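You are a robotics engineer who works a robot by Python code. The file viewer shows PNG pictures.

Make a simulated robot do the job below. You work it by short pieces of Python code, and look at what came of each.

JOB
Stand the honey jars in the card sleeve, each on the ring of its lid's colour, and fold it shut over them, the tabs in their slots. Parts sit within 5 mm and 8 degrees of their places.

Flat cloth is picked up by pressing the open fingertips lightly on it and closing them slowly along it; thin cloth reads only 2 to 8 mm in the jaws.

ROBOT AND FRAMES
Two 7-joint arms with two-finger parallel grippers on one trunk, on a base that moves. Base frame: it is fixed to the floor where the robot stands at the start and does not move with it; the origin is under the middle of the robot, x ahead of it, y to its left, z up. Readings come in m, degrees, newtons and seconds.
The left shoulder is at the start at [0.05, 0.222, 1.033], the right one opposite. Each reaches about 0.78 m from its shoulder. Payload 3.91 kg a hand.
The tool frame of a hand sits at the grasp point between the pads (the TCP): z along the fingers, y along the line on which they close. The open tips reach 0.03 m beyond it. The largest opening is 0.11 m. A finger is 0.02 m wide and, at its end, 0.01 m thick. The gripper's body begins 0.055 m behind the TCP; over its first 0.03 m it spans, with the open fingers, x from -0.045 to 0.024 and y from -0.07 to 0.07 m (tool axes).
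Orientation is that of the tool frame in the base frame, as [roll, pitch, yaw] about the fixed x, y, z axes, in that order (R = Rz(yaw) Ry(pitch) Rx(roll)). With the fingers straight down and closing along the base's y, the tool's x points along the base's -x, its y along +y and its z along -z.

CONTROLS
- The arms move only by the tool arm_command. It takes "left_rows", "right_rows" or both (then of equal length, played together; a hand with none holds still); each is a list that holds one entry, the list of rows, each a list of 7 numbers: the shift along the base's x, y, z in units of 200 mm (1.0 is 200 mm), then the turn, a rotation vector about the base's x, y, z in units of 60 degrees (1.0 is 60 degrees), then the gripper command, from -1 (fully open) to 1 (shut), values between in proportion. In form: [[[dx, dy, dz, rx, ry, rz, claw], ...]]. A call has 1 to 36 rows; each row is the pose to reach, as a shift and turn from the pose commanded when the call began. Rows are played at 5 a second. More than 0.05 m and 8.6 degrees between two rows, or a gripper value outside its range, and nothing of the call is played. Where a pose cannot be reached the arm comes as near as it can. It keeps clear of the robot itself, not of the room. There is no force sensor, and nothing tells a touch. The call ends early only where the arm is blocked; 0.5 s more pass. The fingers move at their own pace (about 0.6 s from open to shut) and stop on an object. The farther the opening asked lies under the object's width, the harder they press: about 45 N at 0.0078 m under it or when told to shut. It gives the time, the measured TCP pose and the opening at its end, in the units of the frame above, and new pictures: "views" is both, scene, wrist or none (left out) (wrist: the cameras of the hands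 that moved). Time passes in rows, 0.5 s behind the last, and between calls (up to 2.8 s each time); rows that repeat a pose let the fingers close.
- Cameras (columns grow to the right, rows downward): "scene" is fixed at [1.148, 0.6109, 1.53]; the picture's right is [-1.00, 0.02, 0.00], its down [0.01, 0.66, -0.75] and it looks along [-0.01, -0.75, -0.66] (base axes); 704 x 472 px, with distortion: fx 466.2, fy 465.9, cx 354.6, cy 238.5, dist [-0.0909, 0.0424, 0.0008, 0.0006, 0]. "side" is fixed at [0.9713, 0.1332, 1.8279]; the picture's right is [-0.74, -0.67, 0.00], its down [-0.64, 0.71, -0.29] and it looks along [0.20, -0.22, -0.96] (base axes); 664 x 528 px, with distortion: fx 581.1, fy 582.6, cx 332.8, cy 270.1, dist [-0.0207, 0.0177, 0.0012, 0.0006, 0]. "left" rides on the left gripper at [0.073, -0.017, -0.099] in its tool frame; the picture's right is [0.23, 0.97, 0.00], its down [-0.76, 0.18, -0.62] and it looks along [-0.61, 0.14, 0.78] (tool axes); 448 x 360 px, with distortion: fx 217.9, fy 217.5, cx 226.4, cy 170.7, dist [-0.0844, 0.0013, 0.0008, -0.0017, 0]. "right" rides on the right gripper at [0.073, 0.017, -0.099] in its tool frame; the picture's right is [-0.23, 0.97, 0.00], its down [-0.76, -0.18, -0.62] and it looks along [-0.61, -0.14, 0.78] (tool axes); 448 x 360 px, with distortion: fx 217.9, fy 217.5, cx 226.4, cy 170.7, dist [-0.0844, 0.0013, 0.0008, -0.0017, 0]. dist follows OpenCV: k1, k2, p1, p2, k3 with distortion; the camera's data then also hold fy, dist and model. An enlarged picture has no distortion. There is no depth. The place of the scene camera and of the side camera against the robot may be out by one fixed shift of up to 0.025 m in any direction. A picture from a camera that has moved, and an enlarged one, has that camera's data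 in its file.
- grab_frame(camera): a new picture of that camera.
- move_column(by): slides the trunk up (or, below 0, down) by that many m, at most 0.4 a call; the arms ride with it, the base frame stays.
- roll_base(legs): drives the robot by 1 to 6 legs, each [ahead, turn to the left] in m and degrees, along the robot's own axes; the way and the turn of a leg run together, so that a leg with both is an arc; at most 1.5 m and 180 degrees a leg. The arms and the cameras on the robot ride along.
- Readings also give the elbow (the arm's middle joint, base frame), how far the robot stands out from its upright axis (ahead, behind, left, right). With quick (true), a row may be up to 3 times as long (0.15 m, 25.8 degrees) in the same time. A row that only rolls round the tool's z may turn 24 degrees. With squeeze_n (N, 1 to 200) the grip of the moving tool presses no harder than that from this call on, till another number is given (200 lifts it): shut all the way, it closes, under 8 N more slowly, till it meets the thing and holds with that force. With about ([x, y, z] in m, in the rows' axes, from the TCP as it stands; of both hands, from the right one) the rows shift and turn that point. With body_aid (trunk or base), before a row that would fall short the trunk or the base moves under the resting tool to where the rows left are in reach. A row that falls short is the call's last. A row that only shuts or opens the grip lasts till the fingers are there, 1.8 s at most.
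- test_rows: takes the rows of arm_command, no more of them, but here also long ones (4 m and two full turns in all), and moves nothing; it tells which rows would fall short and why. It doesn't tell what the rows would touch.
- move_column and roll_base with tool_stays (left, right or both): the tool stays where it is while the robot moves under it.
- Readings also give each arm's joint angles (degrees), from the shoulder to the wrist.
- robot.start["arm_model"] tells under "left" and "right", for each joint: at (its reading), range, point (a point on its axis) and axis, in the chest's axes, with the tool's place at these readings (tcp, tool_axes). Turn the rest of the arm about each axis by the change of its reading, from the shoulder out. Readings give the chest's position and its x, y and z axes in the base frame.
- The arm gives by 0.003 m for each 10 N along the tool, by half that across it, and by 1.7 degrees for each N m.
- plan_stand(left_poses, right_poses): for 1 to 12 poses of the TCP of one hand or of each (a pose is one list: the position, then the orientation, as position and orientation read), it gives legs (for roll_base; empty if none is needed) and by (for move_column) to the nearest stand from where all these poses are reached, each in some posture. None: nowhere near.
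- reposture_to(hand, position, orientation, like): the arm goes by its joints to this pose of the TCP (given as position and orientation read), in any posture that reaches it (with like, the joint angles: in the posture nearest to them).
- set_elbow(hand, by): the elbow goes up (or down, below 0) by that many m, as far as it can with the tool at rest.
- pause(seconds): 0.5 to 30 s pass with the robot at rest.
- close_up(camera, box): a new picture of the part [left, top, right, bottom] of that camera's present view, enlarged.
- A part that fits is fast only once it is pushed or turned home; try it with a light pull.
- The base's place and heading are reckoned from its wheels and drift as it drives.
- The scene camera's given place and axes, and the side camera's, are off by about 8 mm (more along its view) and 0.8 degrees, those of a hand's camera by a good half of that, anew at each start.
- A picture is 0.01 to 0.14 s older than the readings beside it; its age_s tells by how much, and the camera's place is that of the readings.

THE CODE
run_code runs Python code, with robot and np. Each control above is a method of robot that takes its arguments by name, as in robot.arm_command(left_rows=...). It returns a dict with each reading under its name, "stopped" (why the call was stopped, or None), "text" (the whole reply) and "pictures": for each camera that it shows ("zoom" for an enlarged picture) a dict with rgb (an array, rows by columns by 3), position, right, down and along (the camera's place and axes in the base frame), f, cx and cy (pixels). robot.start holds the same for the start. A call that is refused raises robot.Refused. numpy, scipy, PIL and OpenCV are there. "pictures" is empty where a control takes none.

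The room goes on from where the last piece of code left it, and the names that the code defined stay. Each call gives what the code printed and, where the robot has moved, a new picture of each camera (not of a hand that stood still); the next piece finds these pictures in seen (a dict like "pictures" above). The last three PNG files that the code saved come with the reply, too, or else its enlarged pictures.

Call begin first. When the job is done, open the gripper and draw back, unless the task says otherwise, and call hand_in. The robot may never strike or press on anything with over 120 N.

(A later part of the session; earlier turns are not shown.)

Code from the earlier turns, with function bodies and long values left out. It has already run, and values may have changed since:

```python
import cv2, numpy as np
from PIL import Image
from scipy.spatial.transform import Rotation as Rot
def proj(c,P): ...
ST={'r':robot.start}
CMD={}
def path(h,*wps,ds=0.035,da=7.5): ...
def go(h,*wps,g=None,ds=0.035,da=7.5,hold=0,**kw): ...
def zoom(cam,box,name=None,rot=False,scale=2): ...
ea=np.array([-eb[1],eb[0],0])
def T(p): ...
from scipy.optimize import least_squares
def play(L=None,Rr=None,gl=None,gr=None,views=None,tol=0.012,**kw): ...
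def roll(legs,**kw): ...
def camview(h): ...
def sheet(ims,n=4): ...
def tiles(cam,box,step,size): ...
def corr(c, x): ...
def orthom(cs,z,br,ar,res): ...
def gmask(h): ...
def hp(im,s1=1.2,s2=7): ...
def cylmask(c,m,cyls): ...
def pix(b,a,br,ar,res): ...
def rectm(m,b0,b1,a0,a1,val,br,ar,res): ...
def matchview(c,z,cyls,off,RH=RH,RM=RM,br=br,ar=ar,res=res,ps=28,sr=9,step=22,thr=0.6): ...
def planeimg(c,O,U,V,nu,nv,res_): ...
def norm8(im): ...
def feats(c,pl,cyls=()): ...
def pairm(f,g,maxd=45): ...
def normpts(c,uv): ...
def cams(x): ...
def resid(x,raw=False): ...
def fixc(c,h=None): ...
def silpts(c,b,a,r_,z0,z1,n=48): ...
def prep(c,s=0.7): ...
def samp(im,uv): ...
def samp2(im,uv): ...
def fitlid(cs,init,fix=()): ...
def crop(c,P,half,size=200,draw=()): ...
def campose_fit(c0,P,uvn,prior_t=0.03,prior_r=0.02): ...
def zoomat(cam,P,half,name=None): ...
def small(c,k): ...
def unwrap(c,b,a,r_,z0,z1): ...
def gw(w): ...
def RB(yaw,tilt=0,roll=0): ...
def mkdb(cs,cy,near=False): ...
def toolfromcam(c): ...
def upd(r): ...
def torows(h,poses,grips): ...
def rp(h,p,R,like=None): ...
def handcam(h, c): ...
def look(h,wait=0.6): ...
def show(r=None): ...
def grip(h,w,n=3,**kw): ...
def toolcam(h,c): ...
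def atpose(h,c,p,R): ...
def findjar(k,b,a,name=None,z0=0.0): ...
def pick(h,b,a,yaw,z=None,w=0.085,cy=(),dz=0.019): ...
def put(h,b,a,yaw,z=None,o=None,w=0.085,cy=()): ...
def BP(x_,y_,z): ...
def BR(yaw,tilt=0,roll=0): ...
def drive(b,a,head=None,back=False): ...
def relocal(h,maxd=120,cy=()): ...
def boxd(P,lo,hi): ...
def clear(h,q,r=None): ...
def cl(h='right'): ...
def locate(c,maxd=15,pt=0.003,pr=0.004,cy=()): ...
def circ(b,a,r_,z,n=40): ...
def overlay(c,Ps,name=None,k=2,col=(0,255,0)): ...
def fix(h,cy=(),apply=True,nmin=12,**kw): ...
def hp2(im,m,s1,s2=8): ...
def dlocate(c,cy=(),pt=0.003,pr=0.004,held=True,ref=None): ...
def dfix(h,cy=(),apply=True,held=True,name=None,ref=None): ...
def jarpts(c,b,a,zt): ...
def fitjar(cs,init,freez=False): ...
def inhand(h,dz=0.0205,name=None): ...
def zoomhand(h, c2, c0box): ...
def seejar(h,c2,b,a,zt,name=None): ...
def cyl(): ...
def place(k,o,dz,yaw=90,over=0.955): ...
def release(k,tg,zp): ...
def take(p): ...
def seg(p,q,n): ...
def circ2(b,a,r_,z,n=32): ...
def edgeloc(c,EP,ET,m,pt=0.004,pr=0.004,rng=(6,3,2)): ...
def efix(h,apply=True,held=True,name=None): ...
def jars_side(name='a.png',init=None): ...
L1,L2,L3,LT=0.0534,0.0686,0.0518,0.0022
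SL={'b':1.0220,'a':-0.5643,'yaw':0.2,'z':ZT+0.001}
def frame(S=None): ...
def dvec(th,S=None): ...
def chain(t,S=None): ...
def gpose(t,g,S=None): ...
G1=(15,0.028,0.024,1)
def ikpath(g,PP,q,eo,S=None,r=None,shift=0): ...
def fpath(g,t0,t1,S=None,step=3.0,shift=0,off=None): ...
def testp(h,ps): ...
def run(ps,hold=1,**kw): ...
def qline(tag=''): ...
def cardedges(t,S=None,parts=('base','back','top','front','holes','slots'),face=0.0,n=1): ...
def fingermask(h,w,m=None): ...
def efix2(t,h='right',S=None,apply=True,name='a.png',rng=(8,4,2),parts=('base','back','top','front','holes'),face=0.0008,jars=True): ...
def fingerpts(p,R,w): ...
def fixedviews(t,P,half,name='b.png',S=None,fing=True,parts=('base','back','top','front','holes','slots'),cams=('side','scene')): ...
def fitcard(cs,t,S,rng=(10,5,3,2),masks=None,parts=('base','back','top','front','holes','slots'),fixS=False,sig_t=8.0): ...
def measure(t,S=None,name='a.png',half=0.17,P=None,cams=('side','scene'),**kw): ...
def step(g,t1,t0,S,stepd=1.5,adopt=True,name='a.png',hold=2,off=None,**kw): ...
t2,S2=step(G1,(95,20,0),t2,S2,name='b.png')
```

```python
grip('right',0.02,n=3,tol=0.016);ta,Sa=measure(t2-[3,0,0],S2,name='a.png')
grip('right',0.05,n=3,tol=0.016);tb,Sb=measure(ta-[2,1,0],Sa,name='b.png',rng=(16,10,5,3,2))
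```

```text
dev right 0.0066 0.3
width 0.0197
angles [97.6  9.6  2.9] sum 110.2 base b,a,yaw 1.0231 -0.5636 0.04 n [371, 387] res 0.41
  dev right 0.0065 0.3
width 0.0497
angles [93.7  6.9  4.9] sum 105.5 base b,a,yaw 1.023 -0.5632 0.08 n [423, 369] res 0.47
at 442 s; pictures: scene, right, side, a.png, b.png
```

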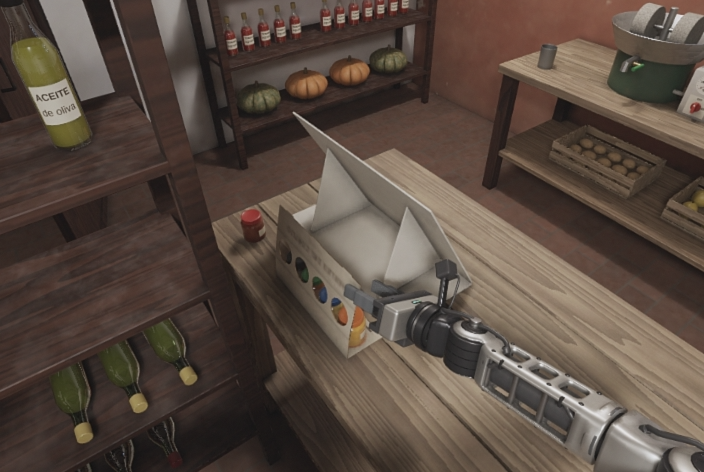

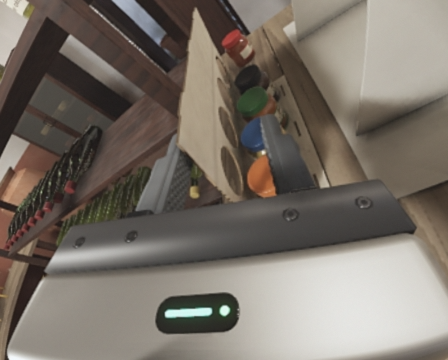

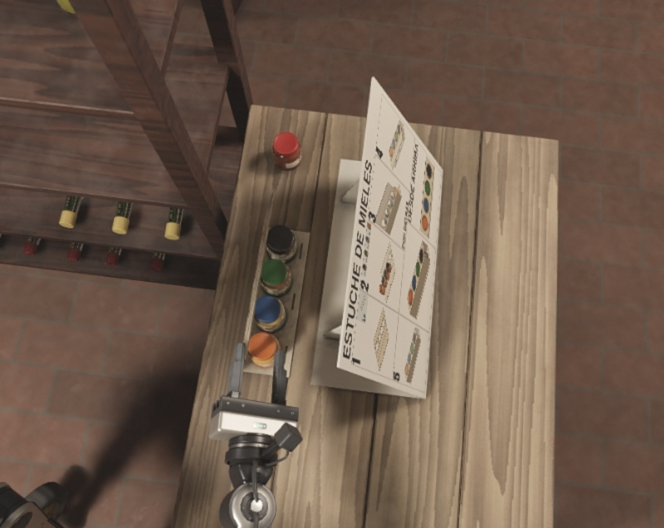

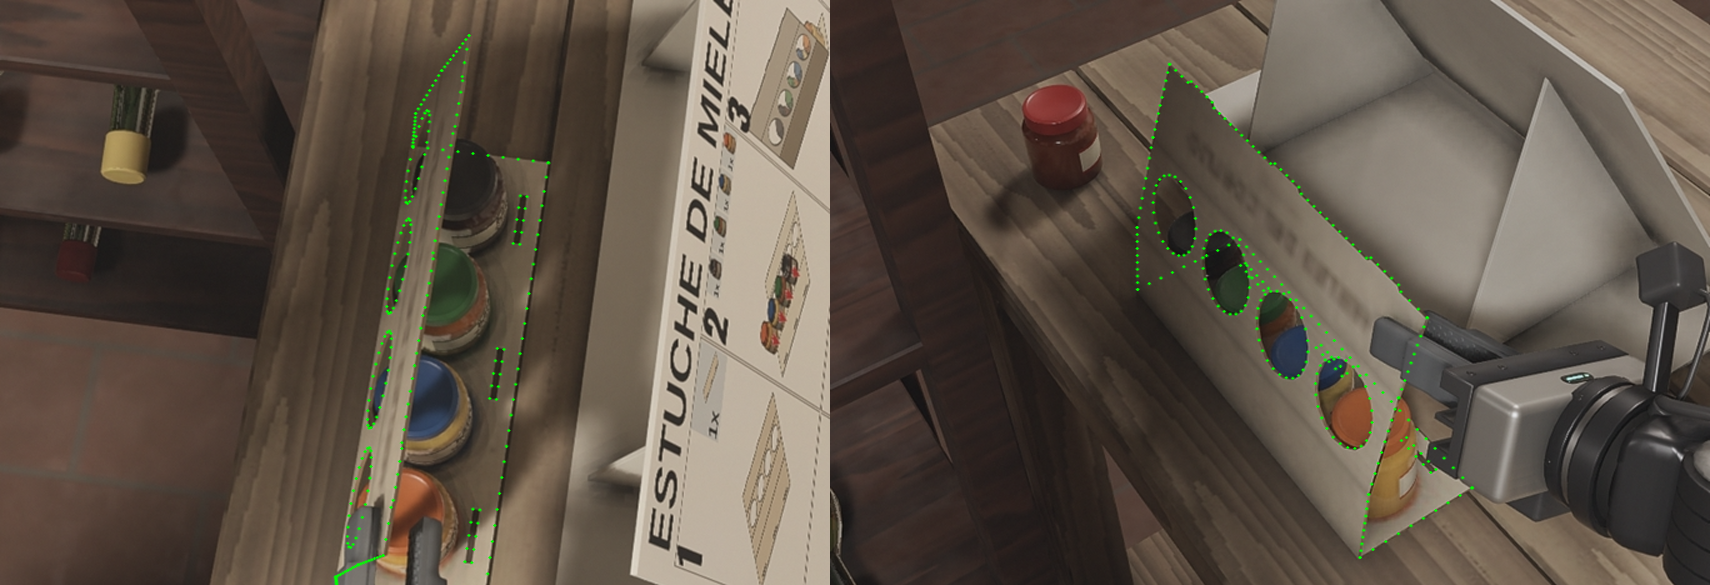

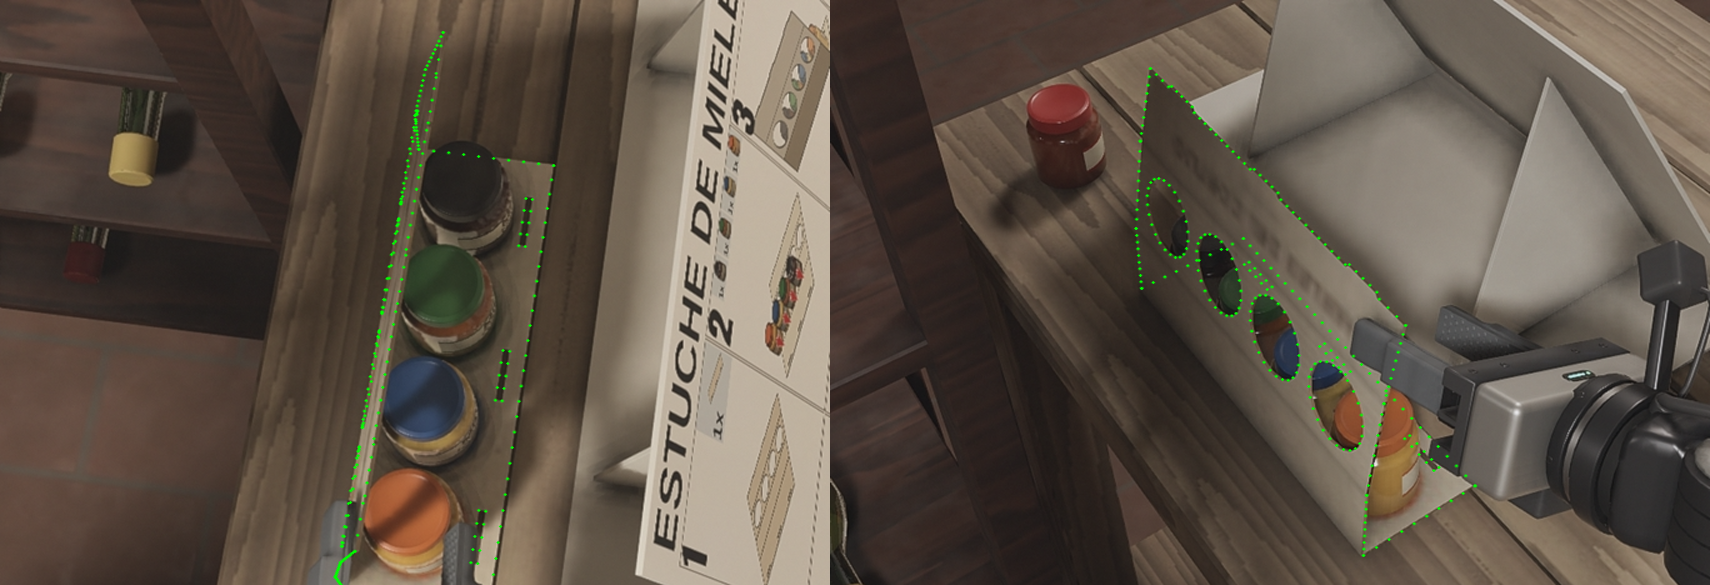

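```python
grip('right',0.095,n=4,tol=0.016);tc,Sc=measure(tb-[2,1,0],Sb,name='a.png',rng=(20,14,8,4,2))
```

```text
dev right 0.0082 0.3
width 0.0949
angles [89.4  5.4  6.5] sum 101.3 base b,a,yaw 1.023 -0.5639 0.07 n [434, 210] res 0.3
at 443 s; pictures: scene, right, side, a.png
```

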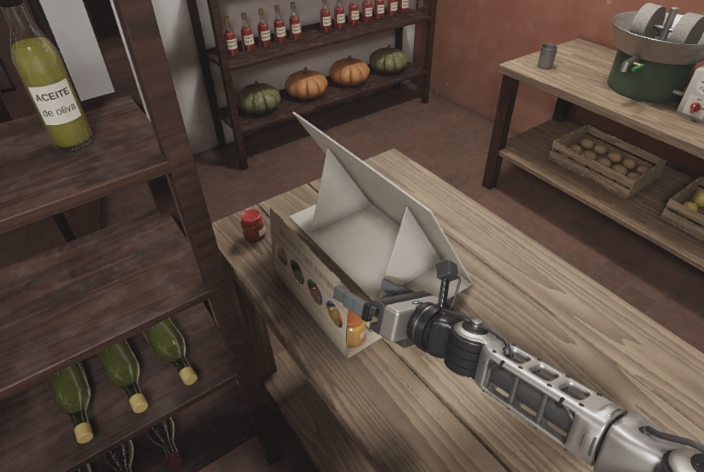

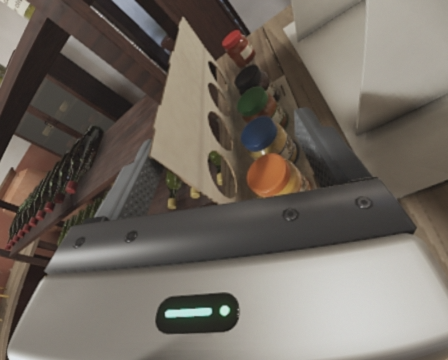

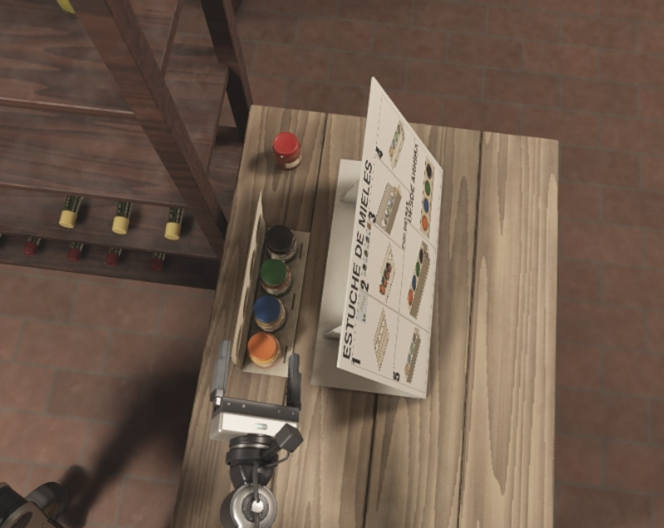

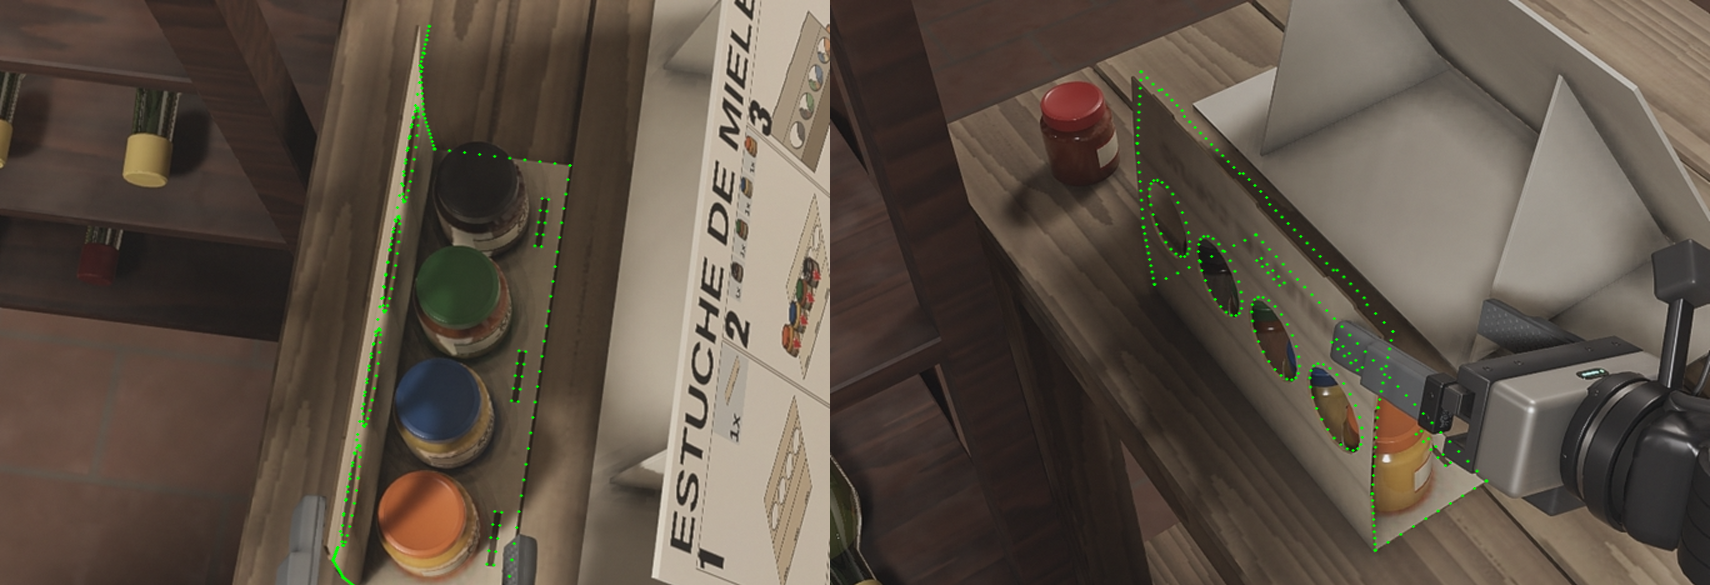

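```python
tc,Sc=measure((87,5,2),Sb,name='a.png')
upd(robot.pause(seconds=3));tc,Sc=measure(tc,Sc,name='a.png')
zoom('right',[120,100,240,200],'b.png',scale=1.5)
```

```text
angles [89.6  2.2  7.8] sum 99.6 base b,a,yaw 1.0229 -0.5639 0.12 n [376, 365] res 0.43
angles [89.6  2.2  7.8] sum 99.6 base b,a,yaw 1.0228 -0.5639 0.13 n [383, 368] res 0.43
at 446 s; pictures: scene, side, a.png, b.png
```

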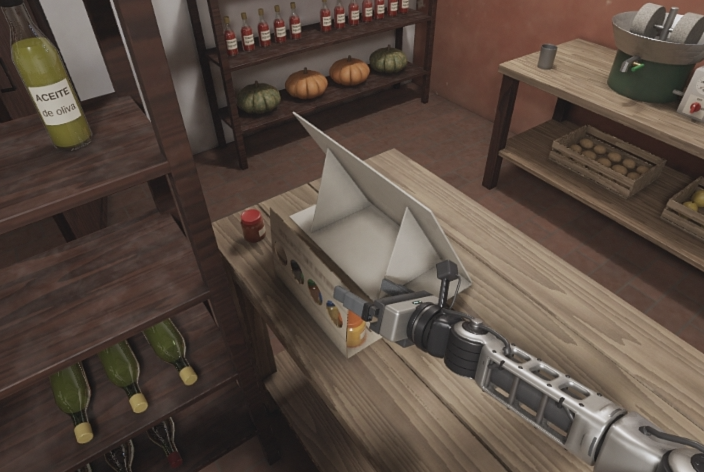

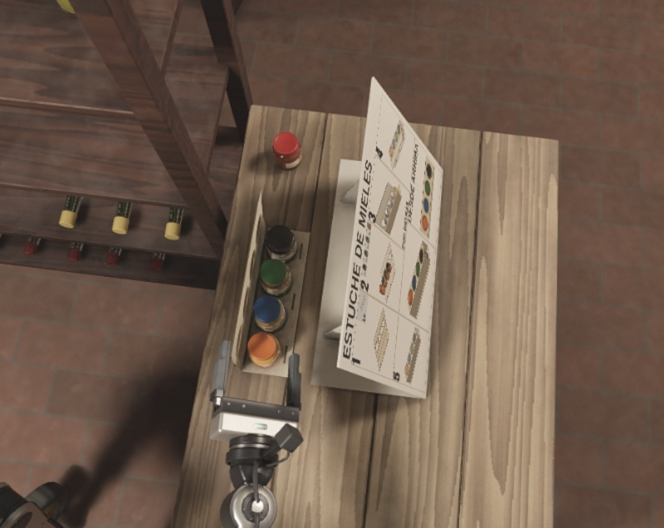

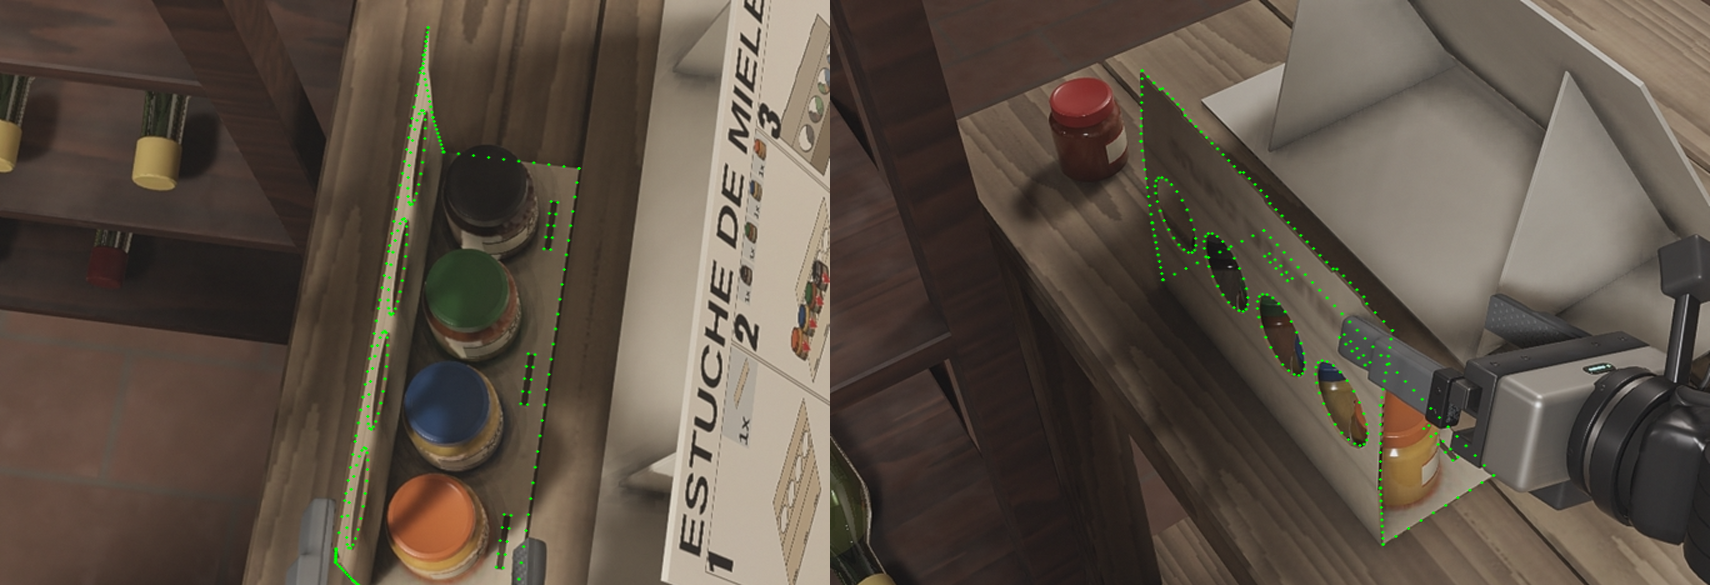

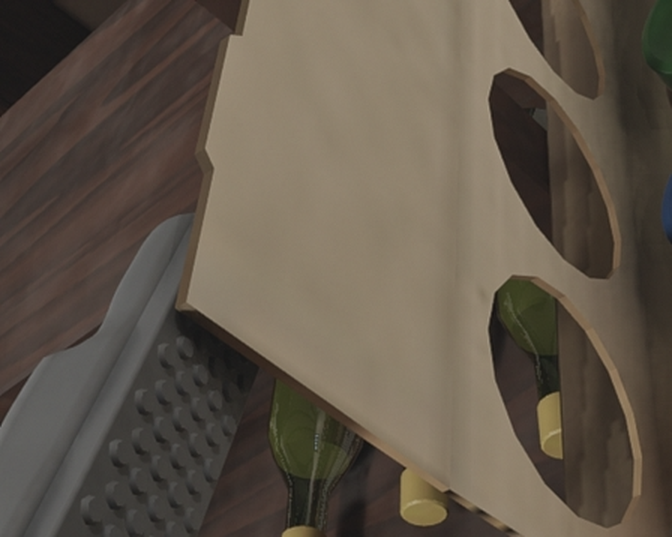

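```python
grip('right',0.11,n=4,tol=0.016);td,Sd=measure(tc-[1,0,0],Sc,name='a.png')
```

```text
dev right 0.0082 0.3
width 0.11
angles [86.9  5.1  1.1] sum 93.1 base b,a,yaw 1.0229 -0.5639 0.08 n [486, 261] res 0.4
at 448 s; pictures: scene, right, side, a.png
```

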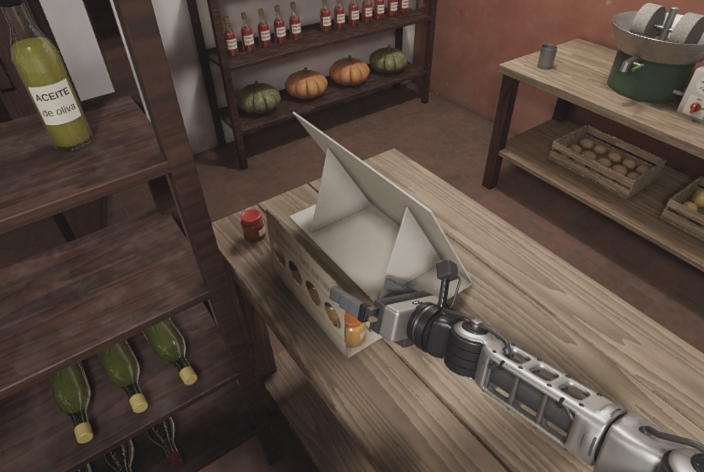

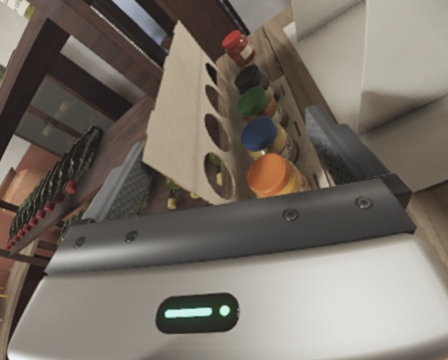

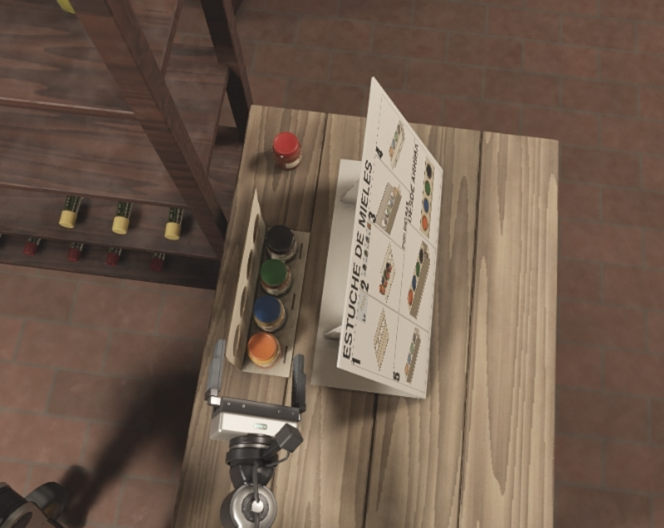

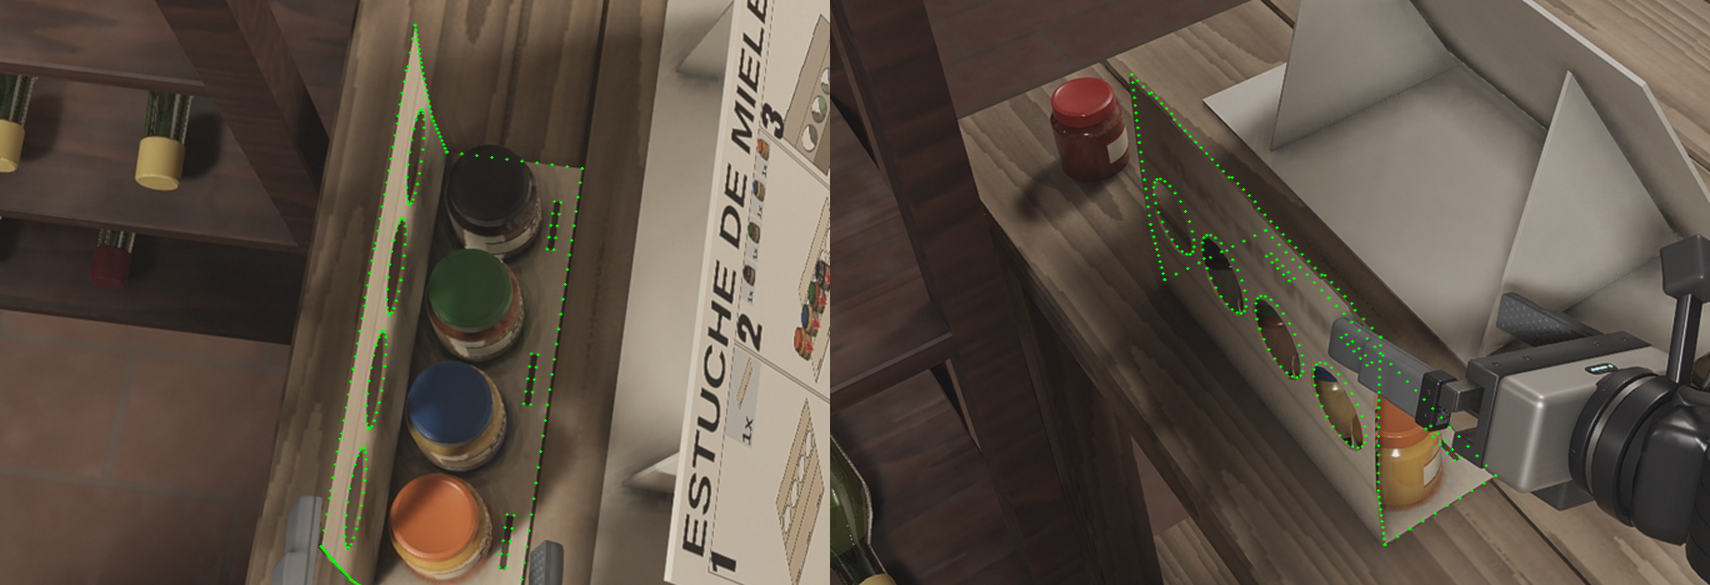

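```python
S3=dict(Sd);da=ea*((CMD['right'][0]-gpose(t2,G1,S3)[0])@ea);print(T(da))
p,R=gpose((92,8,0),G1,S3)
ps=path('right',(p+da,R),ds=0.004,da=2);n=len(ps)
play(Rr=ps+[ps[-1]],gr=list(np.linspace(-1,gw(0.05),n))+[gw(0.05)],tol=0.016);qline()
te,Se=measure((85,4,0),S3,name=None,rng=(14,8,4,2))
cur=(92,8,0)
for th in(82,72):
    run([(p+da,R) for p,R in fpath(G1,cur,(th,6,0),S3,step=1.5)],hold=3);cur=(th,6,0)
    te,Se=measure(te-[8,0,0],S3,name='a.png' if th==82 else 'b.png',rng=(20,12,8,4,2))
```

```text
[ 0.     -0.0003  0.    ]
  dev right 0.0067 0.3
 q [ 47.  54. -68.  91.  -9.  -7. -93.] elb [ 0.97 -0.09  1.1 ] clear [0.326 0.104 0.109] read-cmd [ 0.0004  0.0065 -0.0017] t 449.6
angles [85.9  5.5  0.7] sum 92.1 base b,a,yaw 1.0228 -0.5638 0.08 n [486, 273] res 0.36
  dev right 0.0068 0.4
angles [75.9  4.2  0.2] sum 80.2 base b,a,yaw 1.023 -0.5638 0.05 n [522, 215] res 0.43
  dev right 0.0067 0.1
angles [68.9  3.5 -0.5] sum 71.9 base b,a,yaw 1.0229 -0.5638 0.08 n [524, 245] res 0.43
at 454 s; pictures: scene, right, side, a.png, b.png
```

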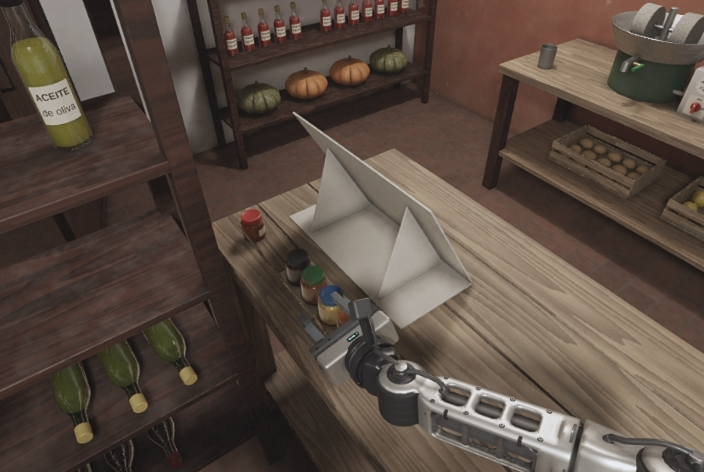

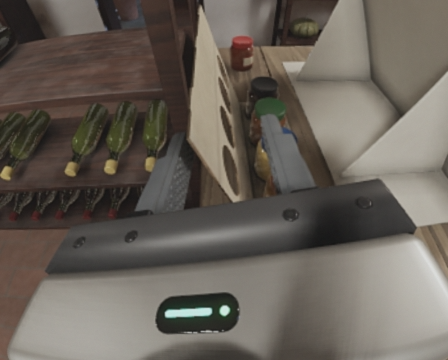

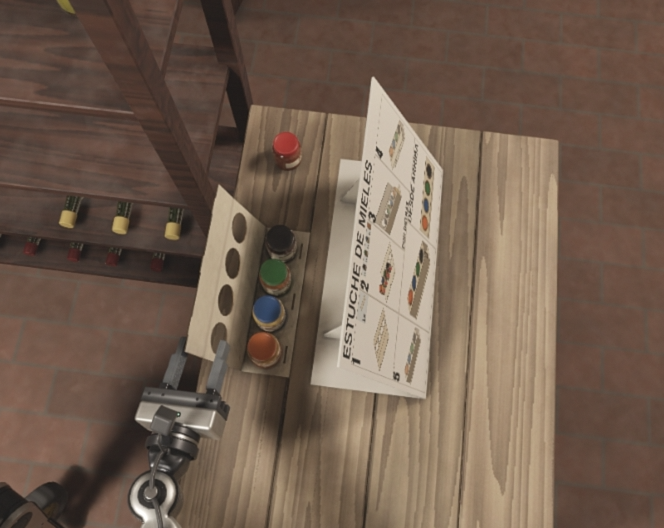

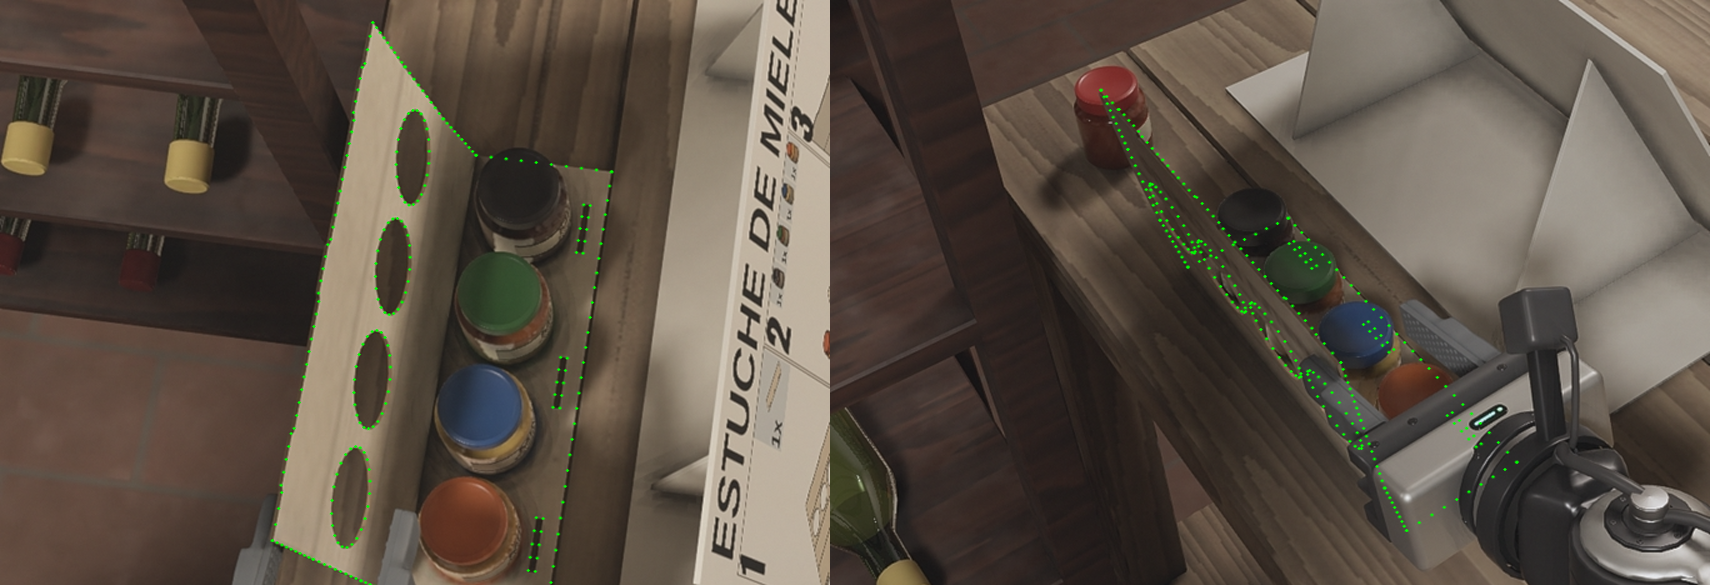

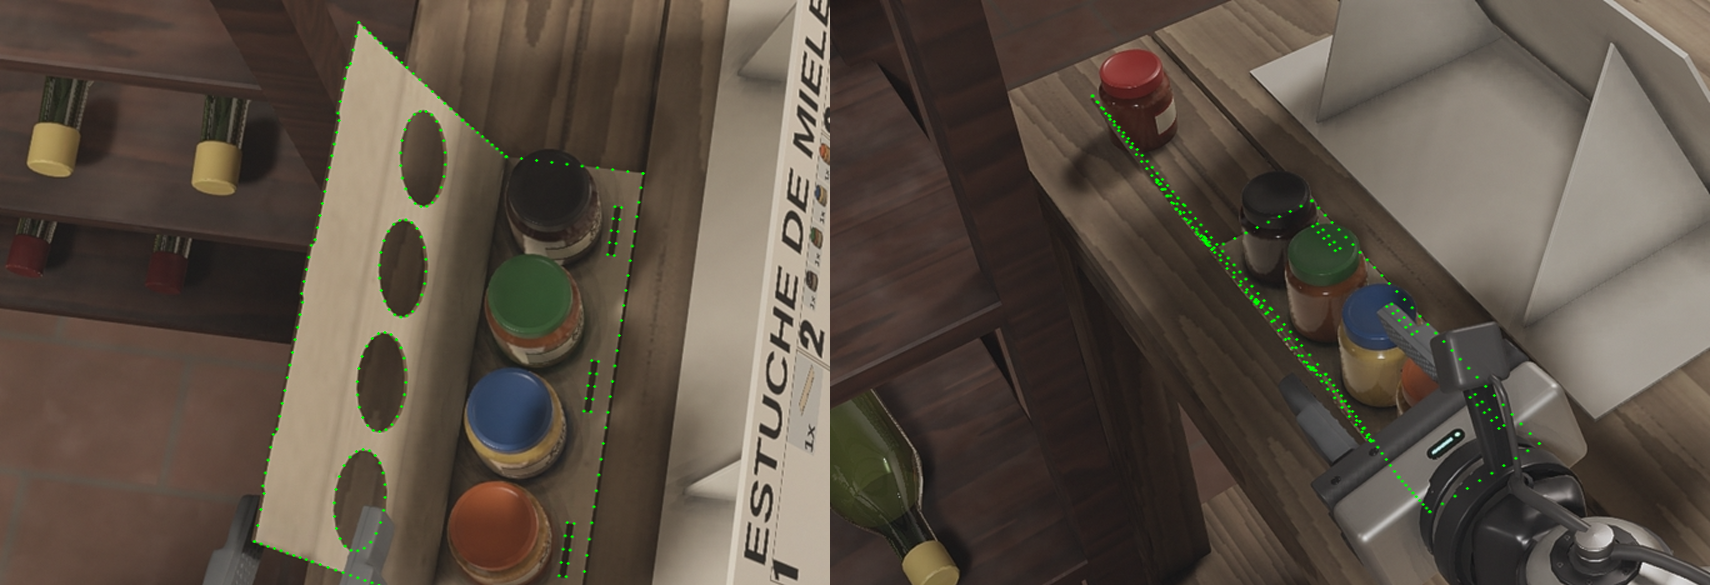

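```python
grip('right',0.07,n=3,tol=0.016);tf,Sf=measure(te,Se,name=None)
p,R=gpose(tf,G1,Sf)
go('right',(p+da,R),ds=0.004,da=2,hold=1,g=gw(0.04),tol=0.016)
grip('right',0.012,n=3,tol=0.016);tf,Sf=measure(tf,Sf,name=None)
grip('right',0,n=4,tol=0.016);t2,S2=measure(tf,Sf,name='a.png')
cs=fixedviews(t2,p,0.06,S=S2)
ikpath(G1,[(72,30,0),(70,60,0),(62,85,0),(56,102,-6),(68,70,25),(70,60,57)],ST['r']['right_joint angles'],(-0.25,-0.05,-0.14),S2)
```

```text
dev right 0.0067 0.1
width 0.0701
angles [68.1  5.  -1.4] sum 71.7 base b,a,yaw 1.0229 -0.5638 0.05 n [524, 278] res 0.43
  dev right 0.0079 0.2
  dev right 0.008 0.2
width 0.0123
angles [68.3  4.7 -1.3] sum 71.6 base b,a,yaw 1.0229 -0.5639 0.07 n [524, 256] res 0.43
  dev right 0.008 0.3
width 0.0006
angles [70.5  2.3 -1.4] sum 71.3 base b,a,yaw 1.0228 -0.5638 0.08 n [522, 252] res 0.32
  (72, 30, 0) [  46.   53.  -66.   92.   -1.   -8. -101.] 0.0001 0.0 [ 0.97 -0.1   1.09] [0.319 0.112 0.107]
  (70, 60, 0) [ 43.  50. -61.  75. -11.  14. -67.] 0.0 0.0 [ 0.98 -0.11  1.08] [0.334 0.074 0.06 ]
  (62, 85, 0) [ 46.  46. -68.  63.   8.  27. -68.] 0.0 0.0 [ 0.99 -0.12  1.07] [0.346 0.074 0.027]
  (56, 102, -6) [ 47.  44. -72.  56.  14.  32. -68.] 0.0001 0.0 [ 0.99 -0.14  1.07] [0.348 0.079 0.009]
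  (68, 70, 25) [ 47.  45. -69.  58.  13.  34. -57.] 0.0001 0.0 [ 0.99 -0.13  1.07] [0.351 0.077 0.028]
  (70, 60, 57) [ 48.  42. -75.  51.  26.  43. -43.] 0.0001 0.0 [ 1.   -0.15  1.07] [0.353 0.097 0.021]
at 458 s; pictures: scene, right, side, a.png, b.png
```

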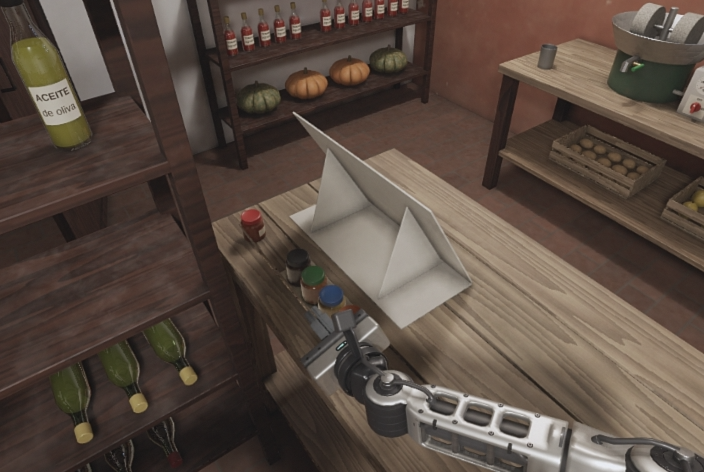

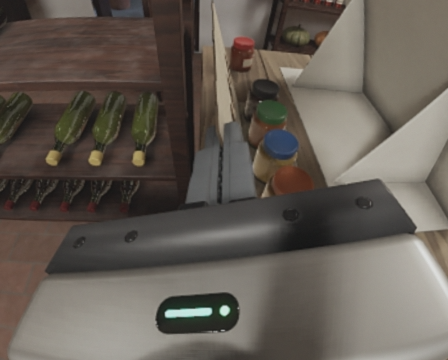

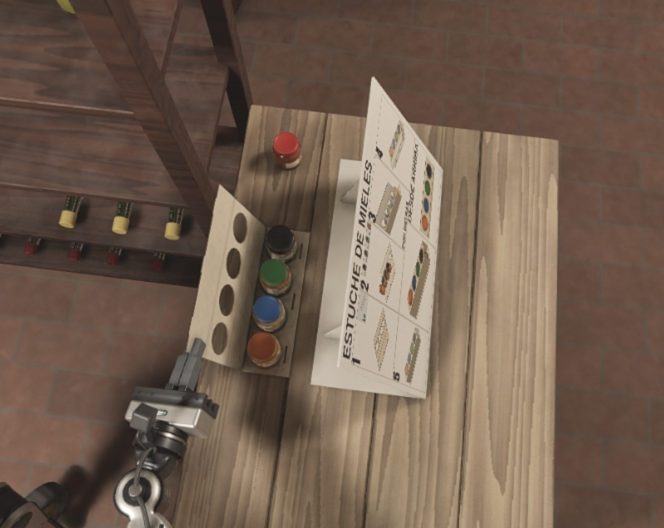

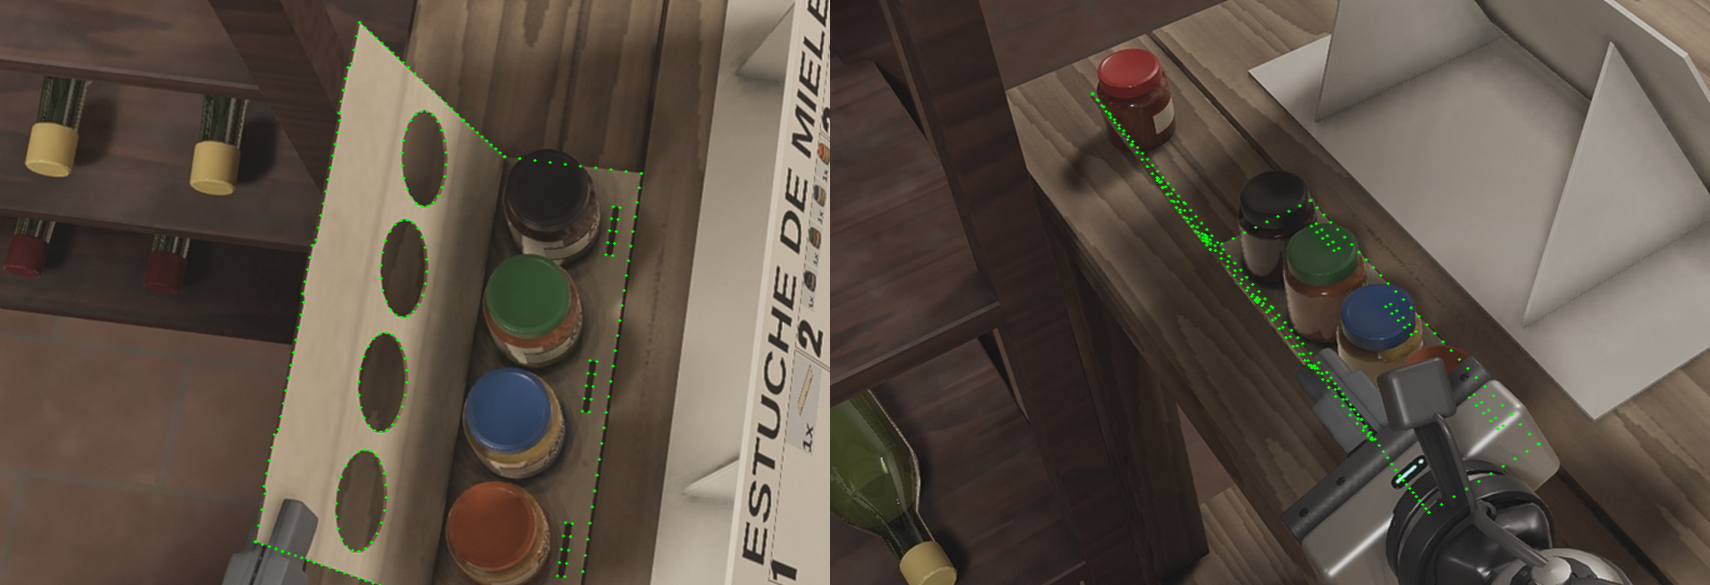

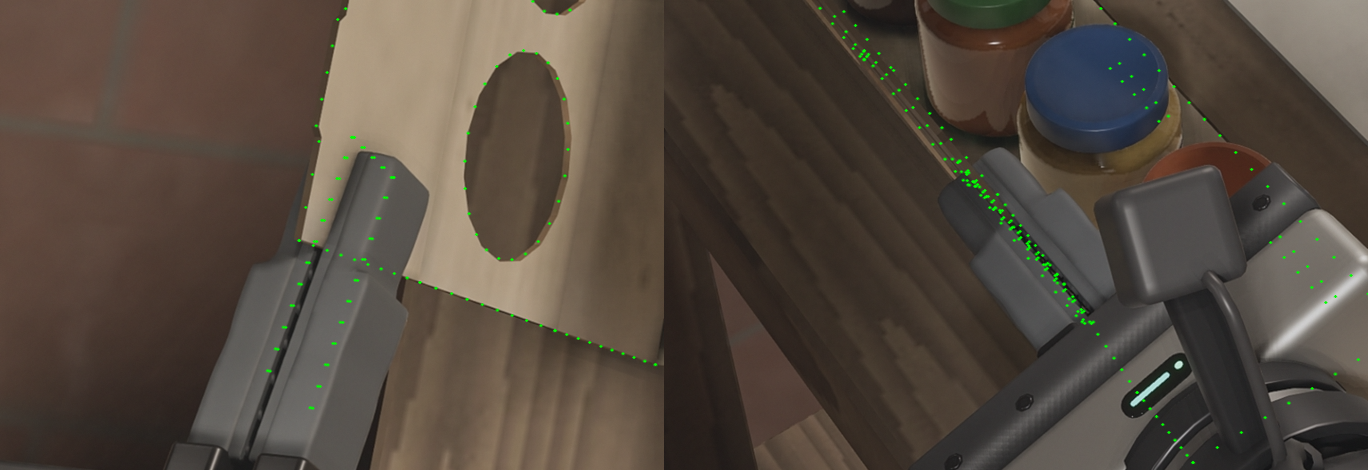

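```python
t2,S2=step(G1,(74,32,0),t2,S2,name=None)
t2,S2=step(G1,(70,60,0),t2,S2,name='a.png')
t2,S2=step(G1,(63,82,0),t2,S2,name='b.png')
```

```text
model-cmd [-0.0016  0.0004  0.0006] [-0.   0.3  0. ]
  dev right 0.0068 0.2
 q [ 46.  54. -67.  91.  -8.  -5. -89.] elb [ 0.97 -0.09  1.09] clear [0.326 0.109 0.102] read-cmd [0.0039 0.0055 0.001 ] t 463.5
w 0.0006
angles [80.3 19.9  5.7] sum 105.9 base b,a,yaw 1.0229 -0.5635 0.09 n [451, 310] res 0.12
  model-cmd [0.0012 0.0007 0.0029] [-0.   0.1  0. ]
  dev right 0.0088 0.4
 q [ 44.  51. -64.  76.   1.  14. -77.] elb [ 0.98 -0.1   1.08] clear [0.339 0.081 0.055] read-cmd [ 0.0005  0.0068 -0.0057] t 468.0
w 0.0006
angles [67.7 64.2 -1.5] sum 130.4 base b,a,yaw 1.023 -0.5639 0.04 n [466, 407] res 0.42
  model-cmd [ 0.0001  0.0004 -0.0025] [ 0.  -0.4 -0.1]
  dev right 0.0083 0.1
 q [ 44.  47. -65.  66.   6.  25. -69.] elb [ 0.98 -0.12  1.07] clear [0.351 0.08  0.027] read-cmd [ 0.002   0.0072 -0.0035] t 470.5
w 0.0006
angles [62.8 81.7  0.6] sum 145.2 base b,a,yaw 1.023 -0.564 0.05 n [492, 411] res 0.02
at 471 s; pictures: scene, right, side, a.png, b.png
```

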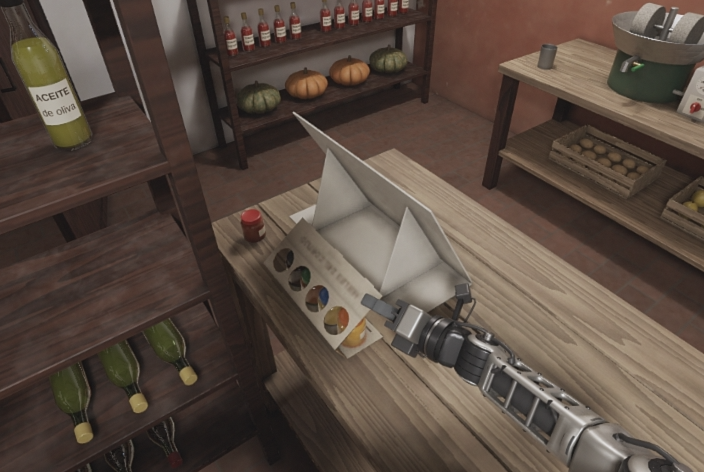

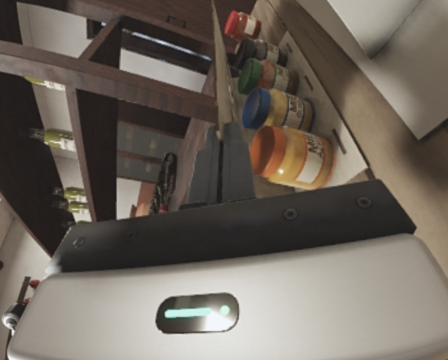

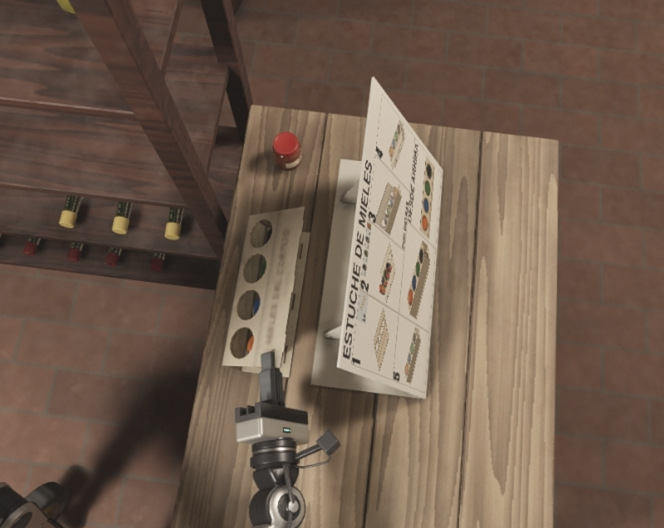

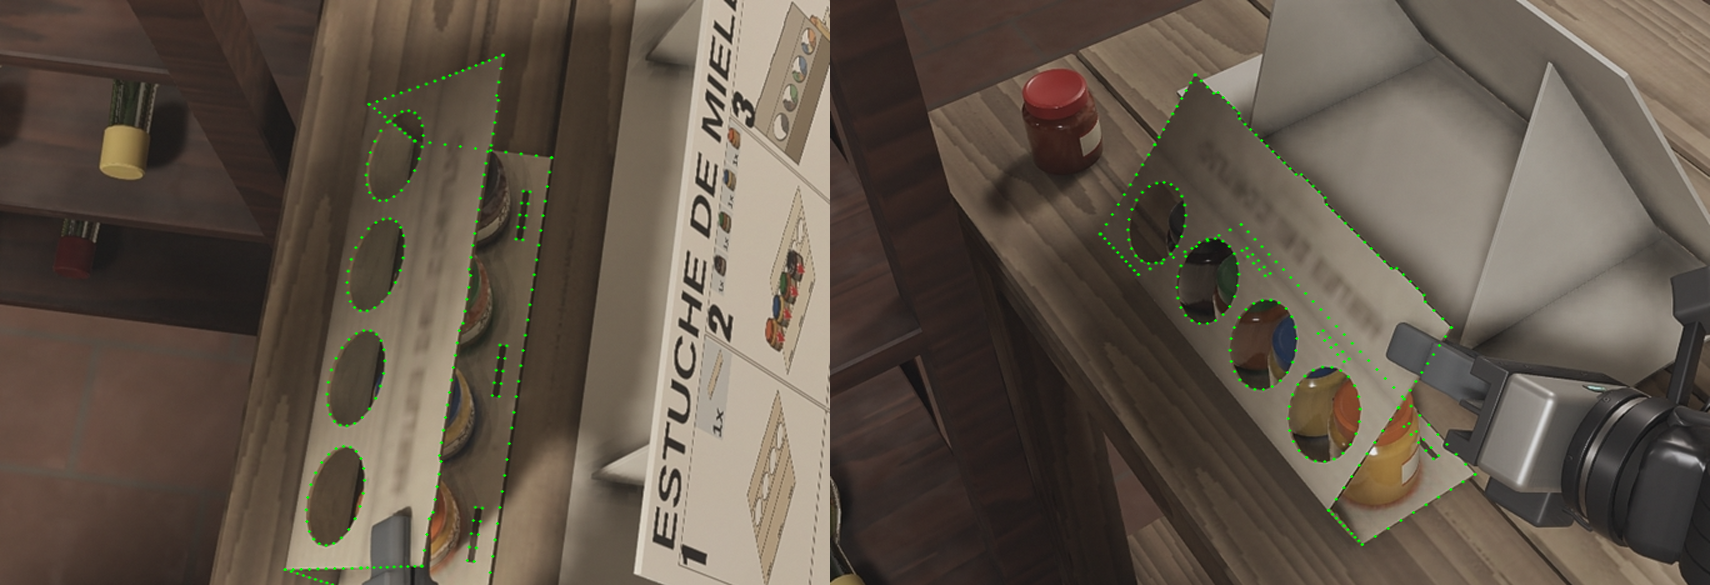

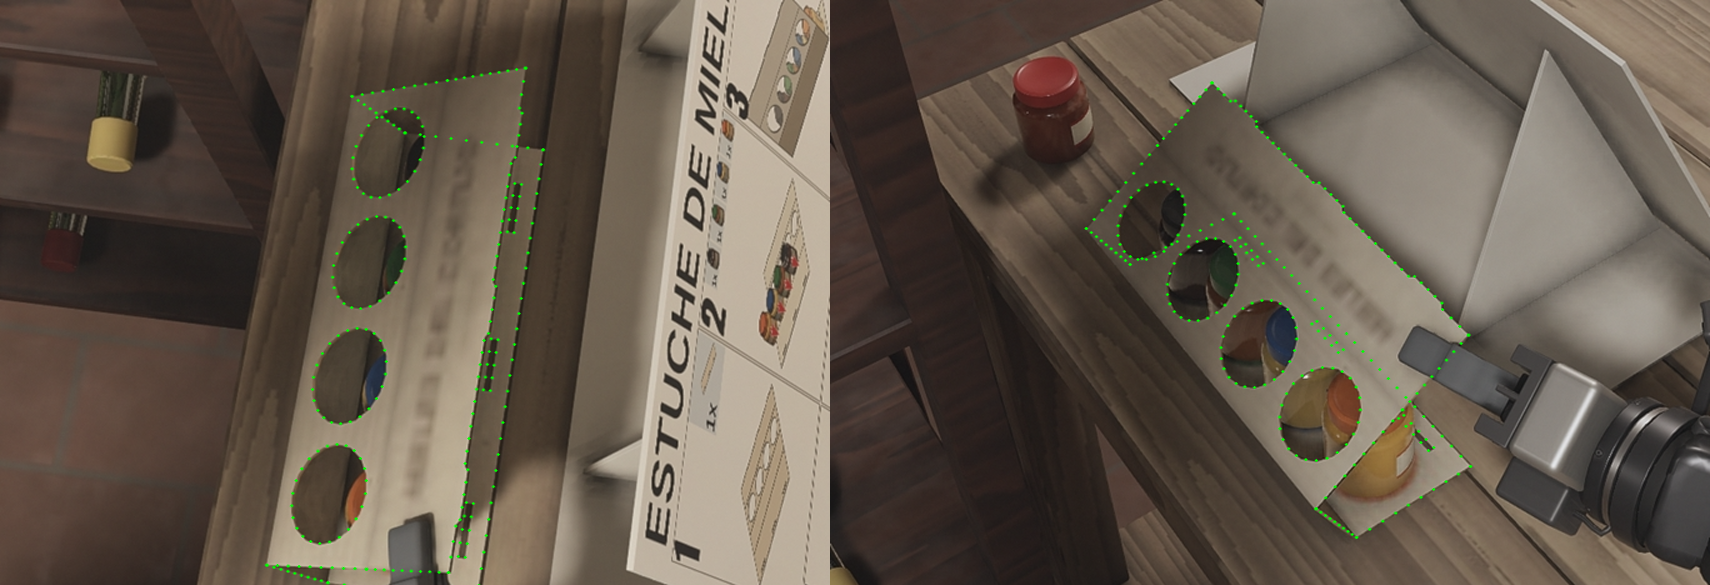

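```python
t2,S2=step(G1,(53,101,-10),t2,S2,name='a.png')
upd(robot.pause(seconds=2))
t2,S2=step(G1,(66,72,20),t2,S2,name=None)
t2,S2=step(G1,(72,57,57),t2,S2,name='b.png')
```

```text
model-cmd [0.0004 0.0003 0.0002] [ 0.  -0.2  0. ]
  dev right 0.0064 0.2
 q [ 42.  46. -64.  63.   5.  26. -71.] elb [ 0.99 -0.12  1.07] clear [0.349 0.086 0.015] read-cmd [ 0.0025  0.0051 -0.0028] t 472.5
w 0.0006
angles [ 52.3 101.2  -9.2] sum 144.4 base b,a,yaw 1.023 -0.564 0.04 n [503, 408] res 0.01
  model-cmd [ 0.0006  0.0003 -0.0001] [ 0.  -0.4 -0. ]
  dev right 0.0086 0.4
 q [ 44.  46. -65.  62.   9.  31. -60.] elb [ 0.99 -0.12  1.07] clear [0.353 0.082 0.026] read-cmd [-0.      0.0069 -0.0051] t 477.2
w 0.0006
angles [64.9 74.8 18.2] sum 157.9 base b,a,yaw 1.023 -0.564 0.03 n [491, 417] res 0.42
  model-cmd [-0.0003  0.0003 -0.0019] [-0.   0.1 -0. ]
  dev right 0.006 0.1
 q [ 43.  42. -66.  54.  17.  41. -41.] elb [ 1.   -0.14  1.06] clear [0.357 0.102 0.022] read-cmd [ 0.0021  0.0046 -0.0033] t 481.5
w 0.0006
angles [71.  59.1 54.5] sum 184.6 base b,a,yaw 1.0231 -0.5641 0.02 n [448, 399] res 0.45
at 482 s; pictures: scene, right, side, a.png, b.png
```

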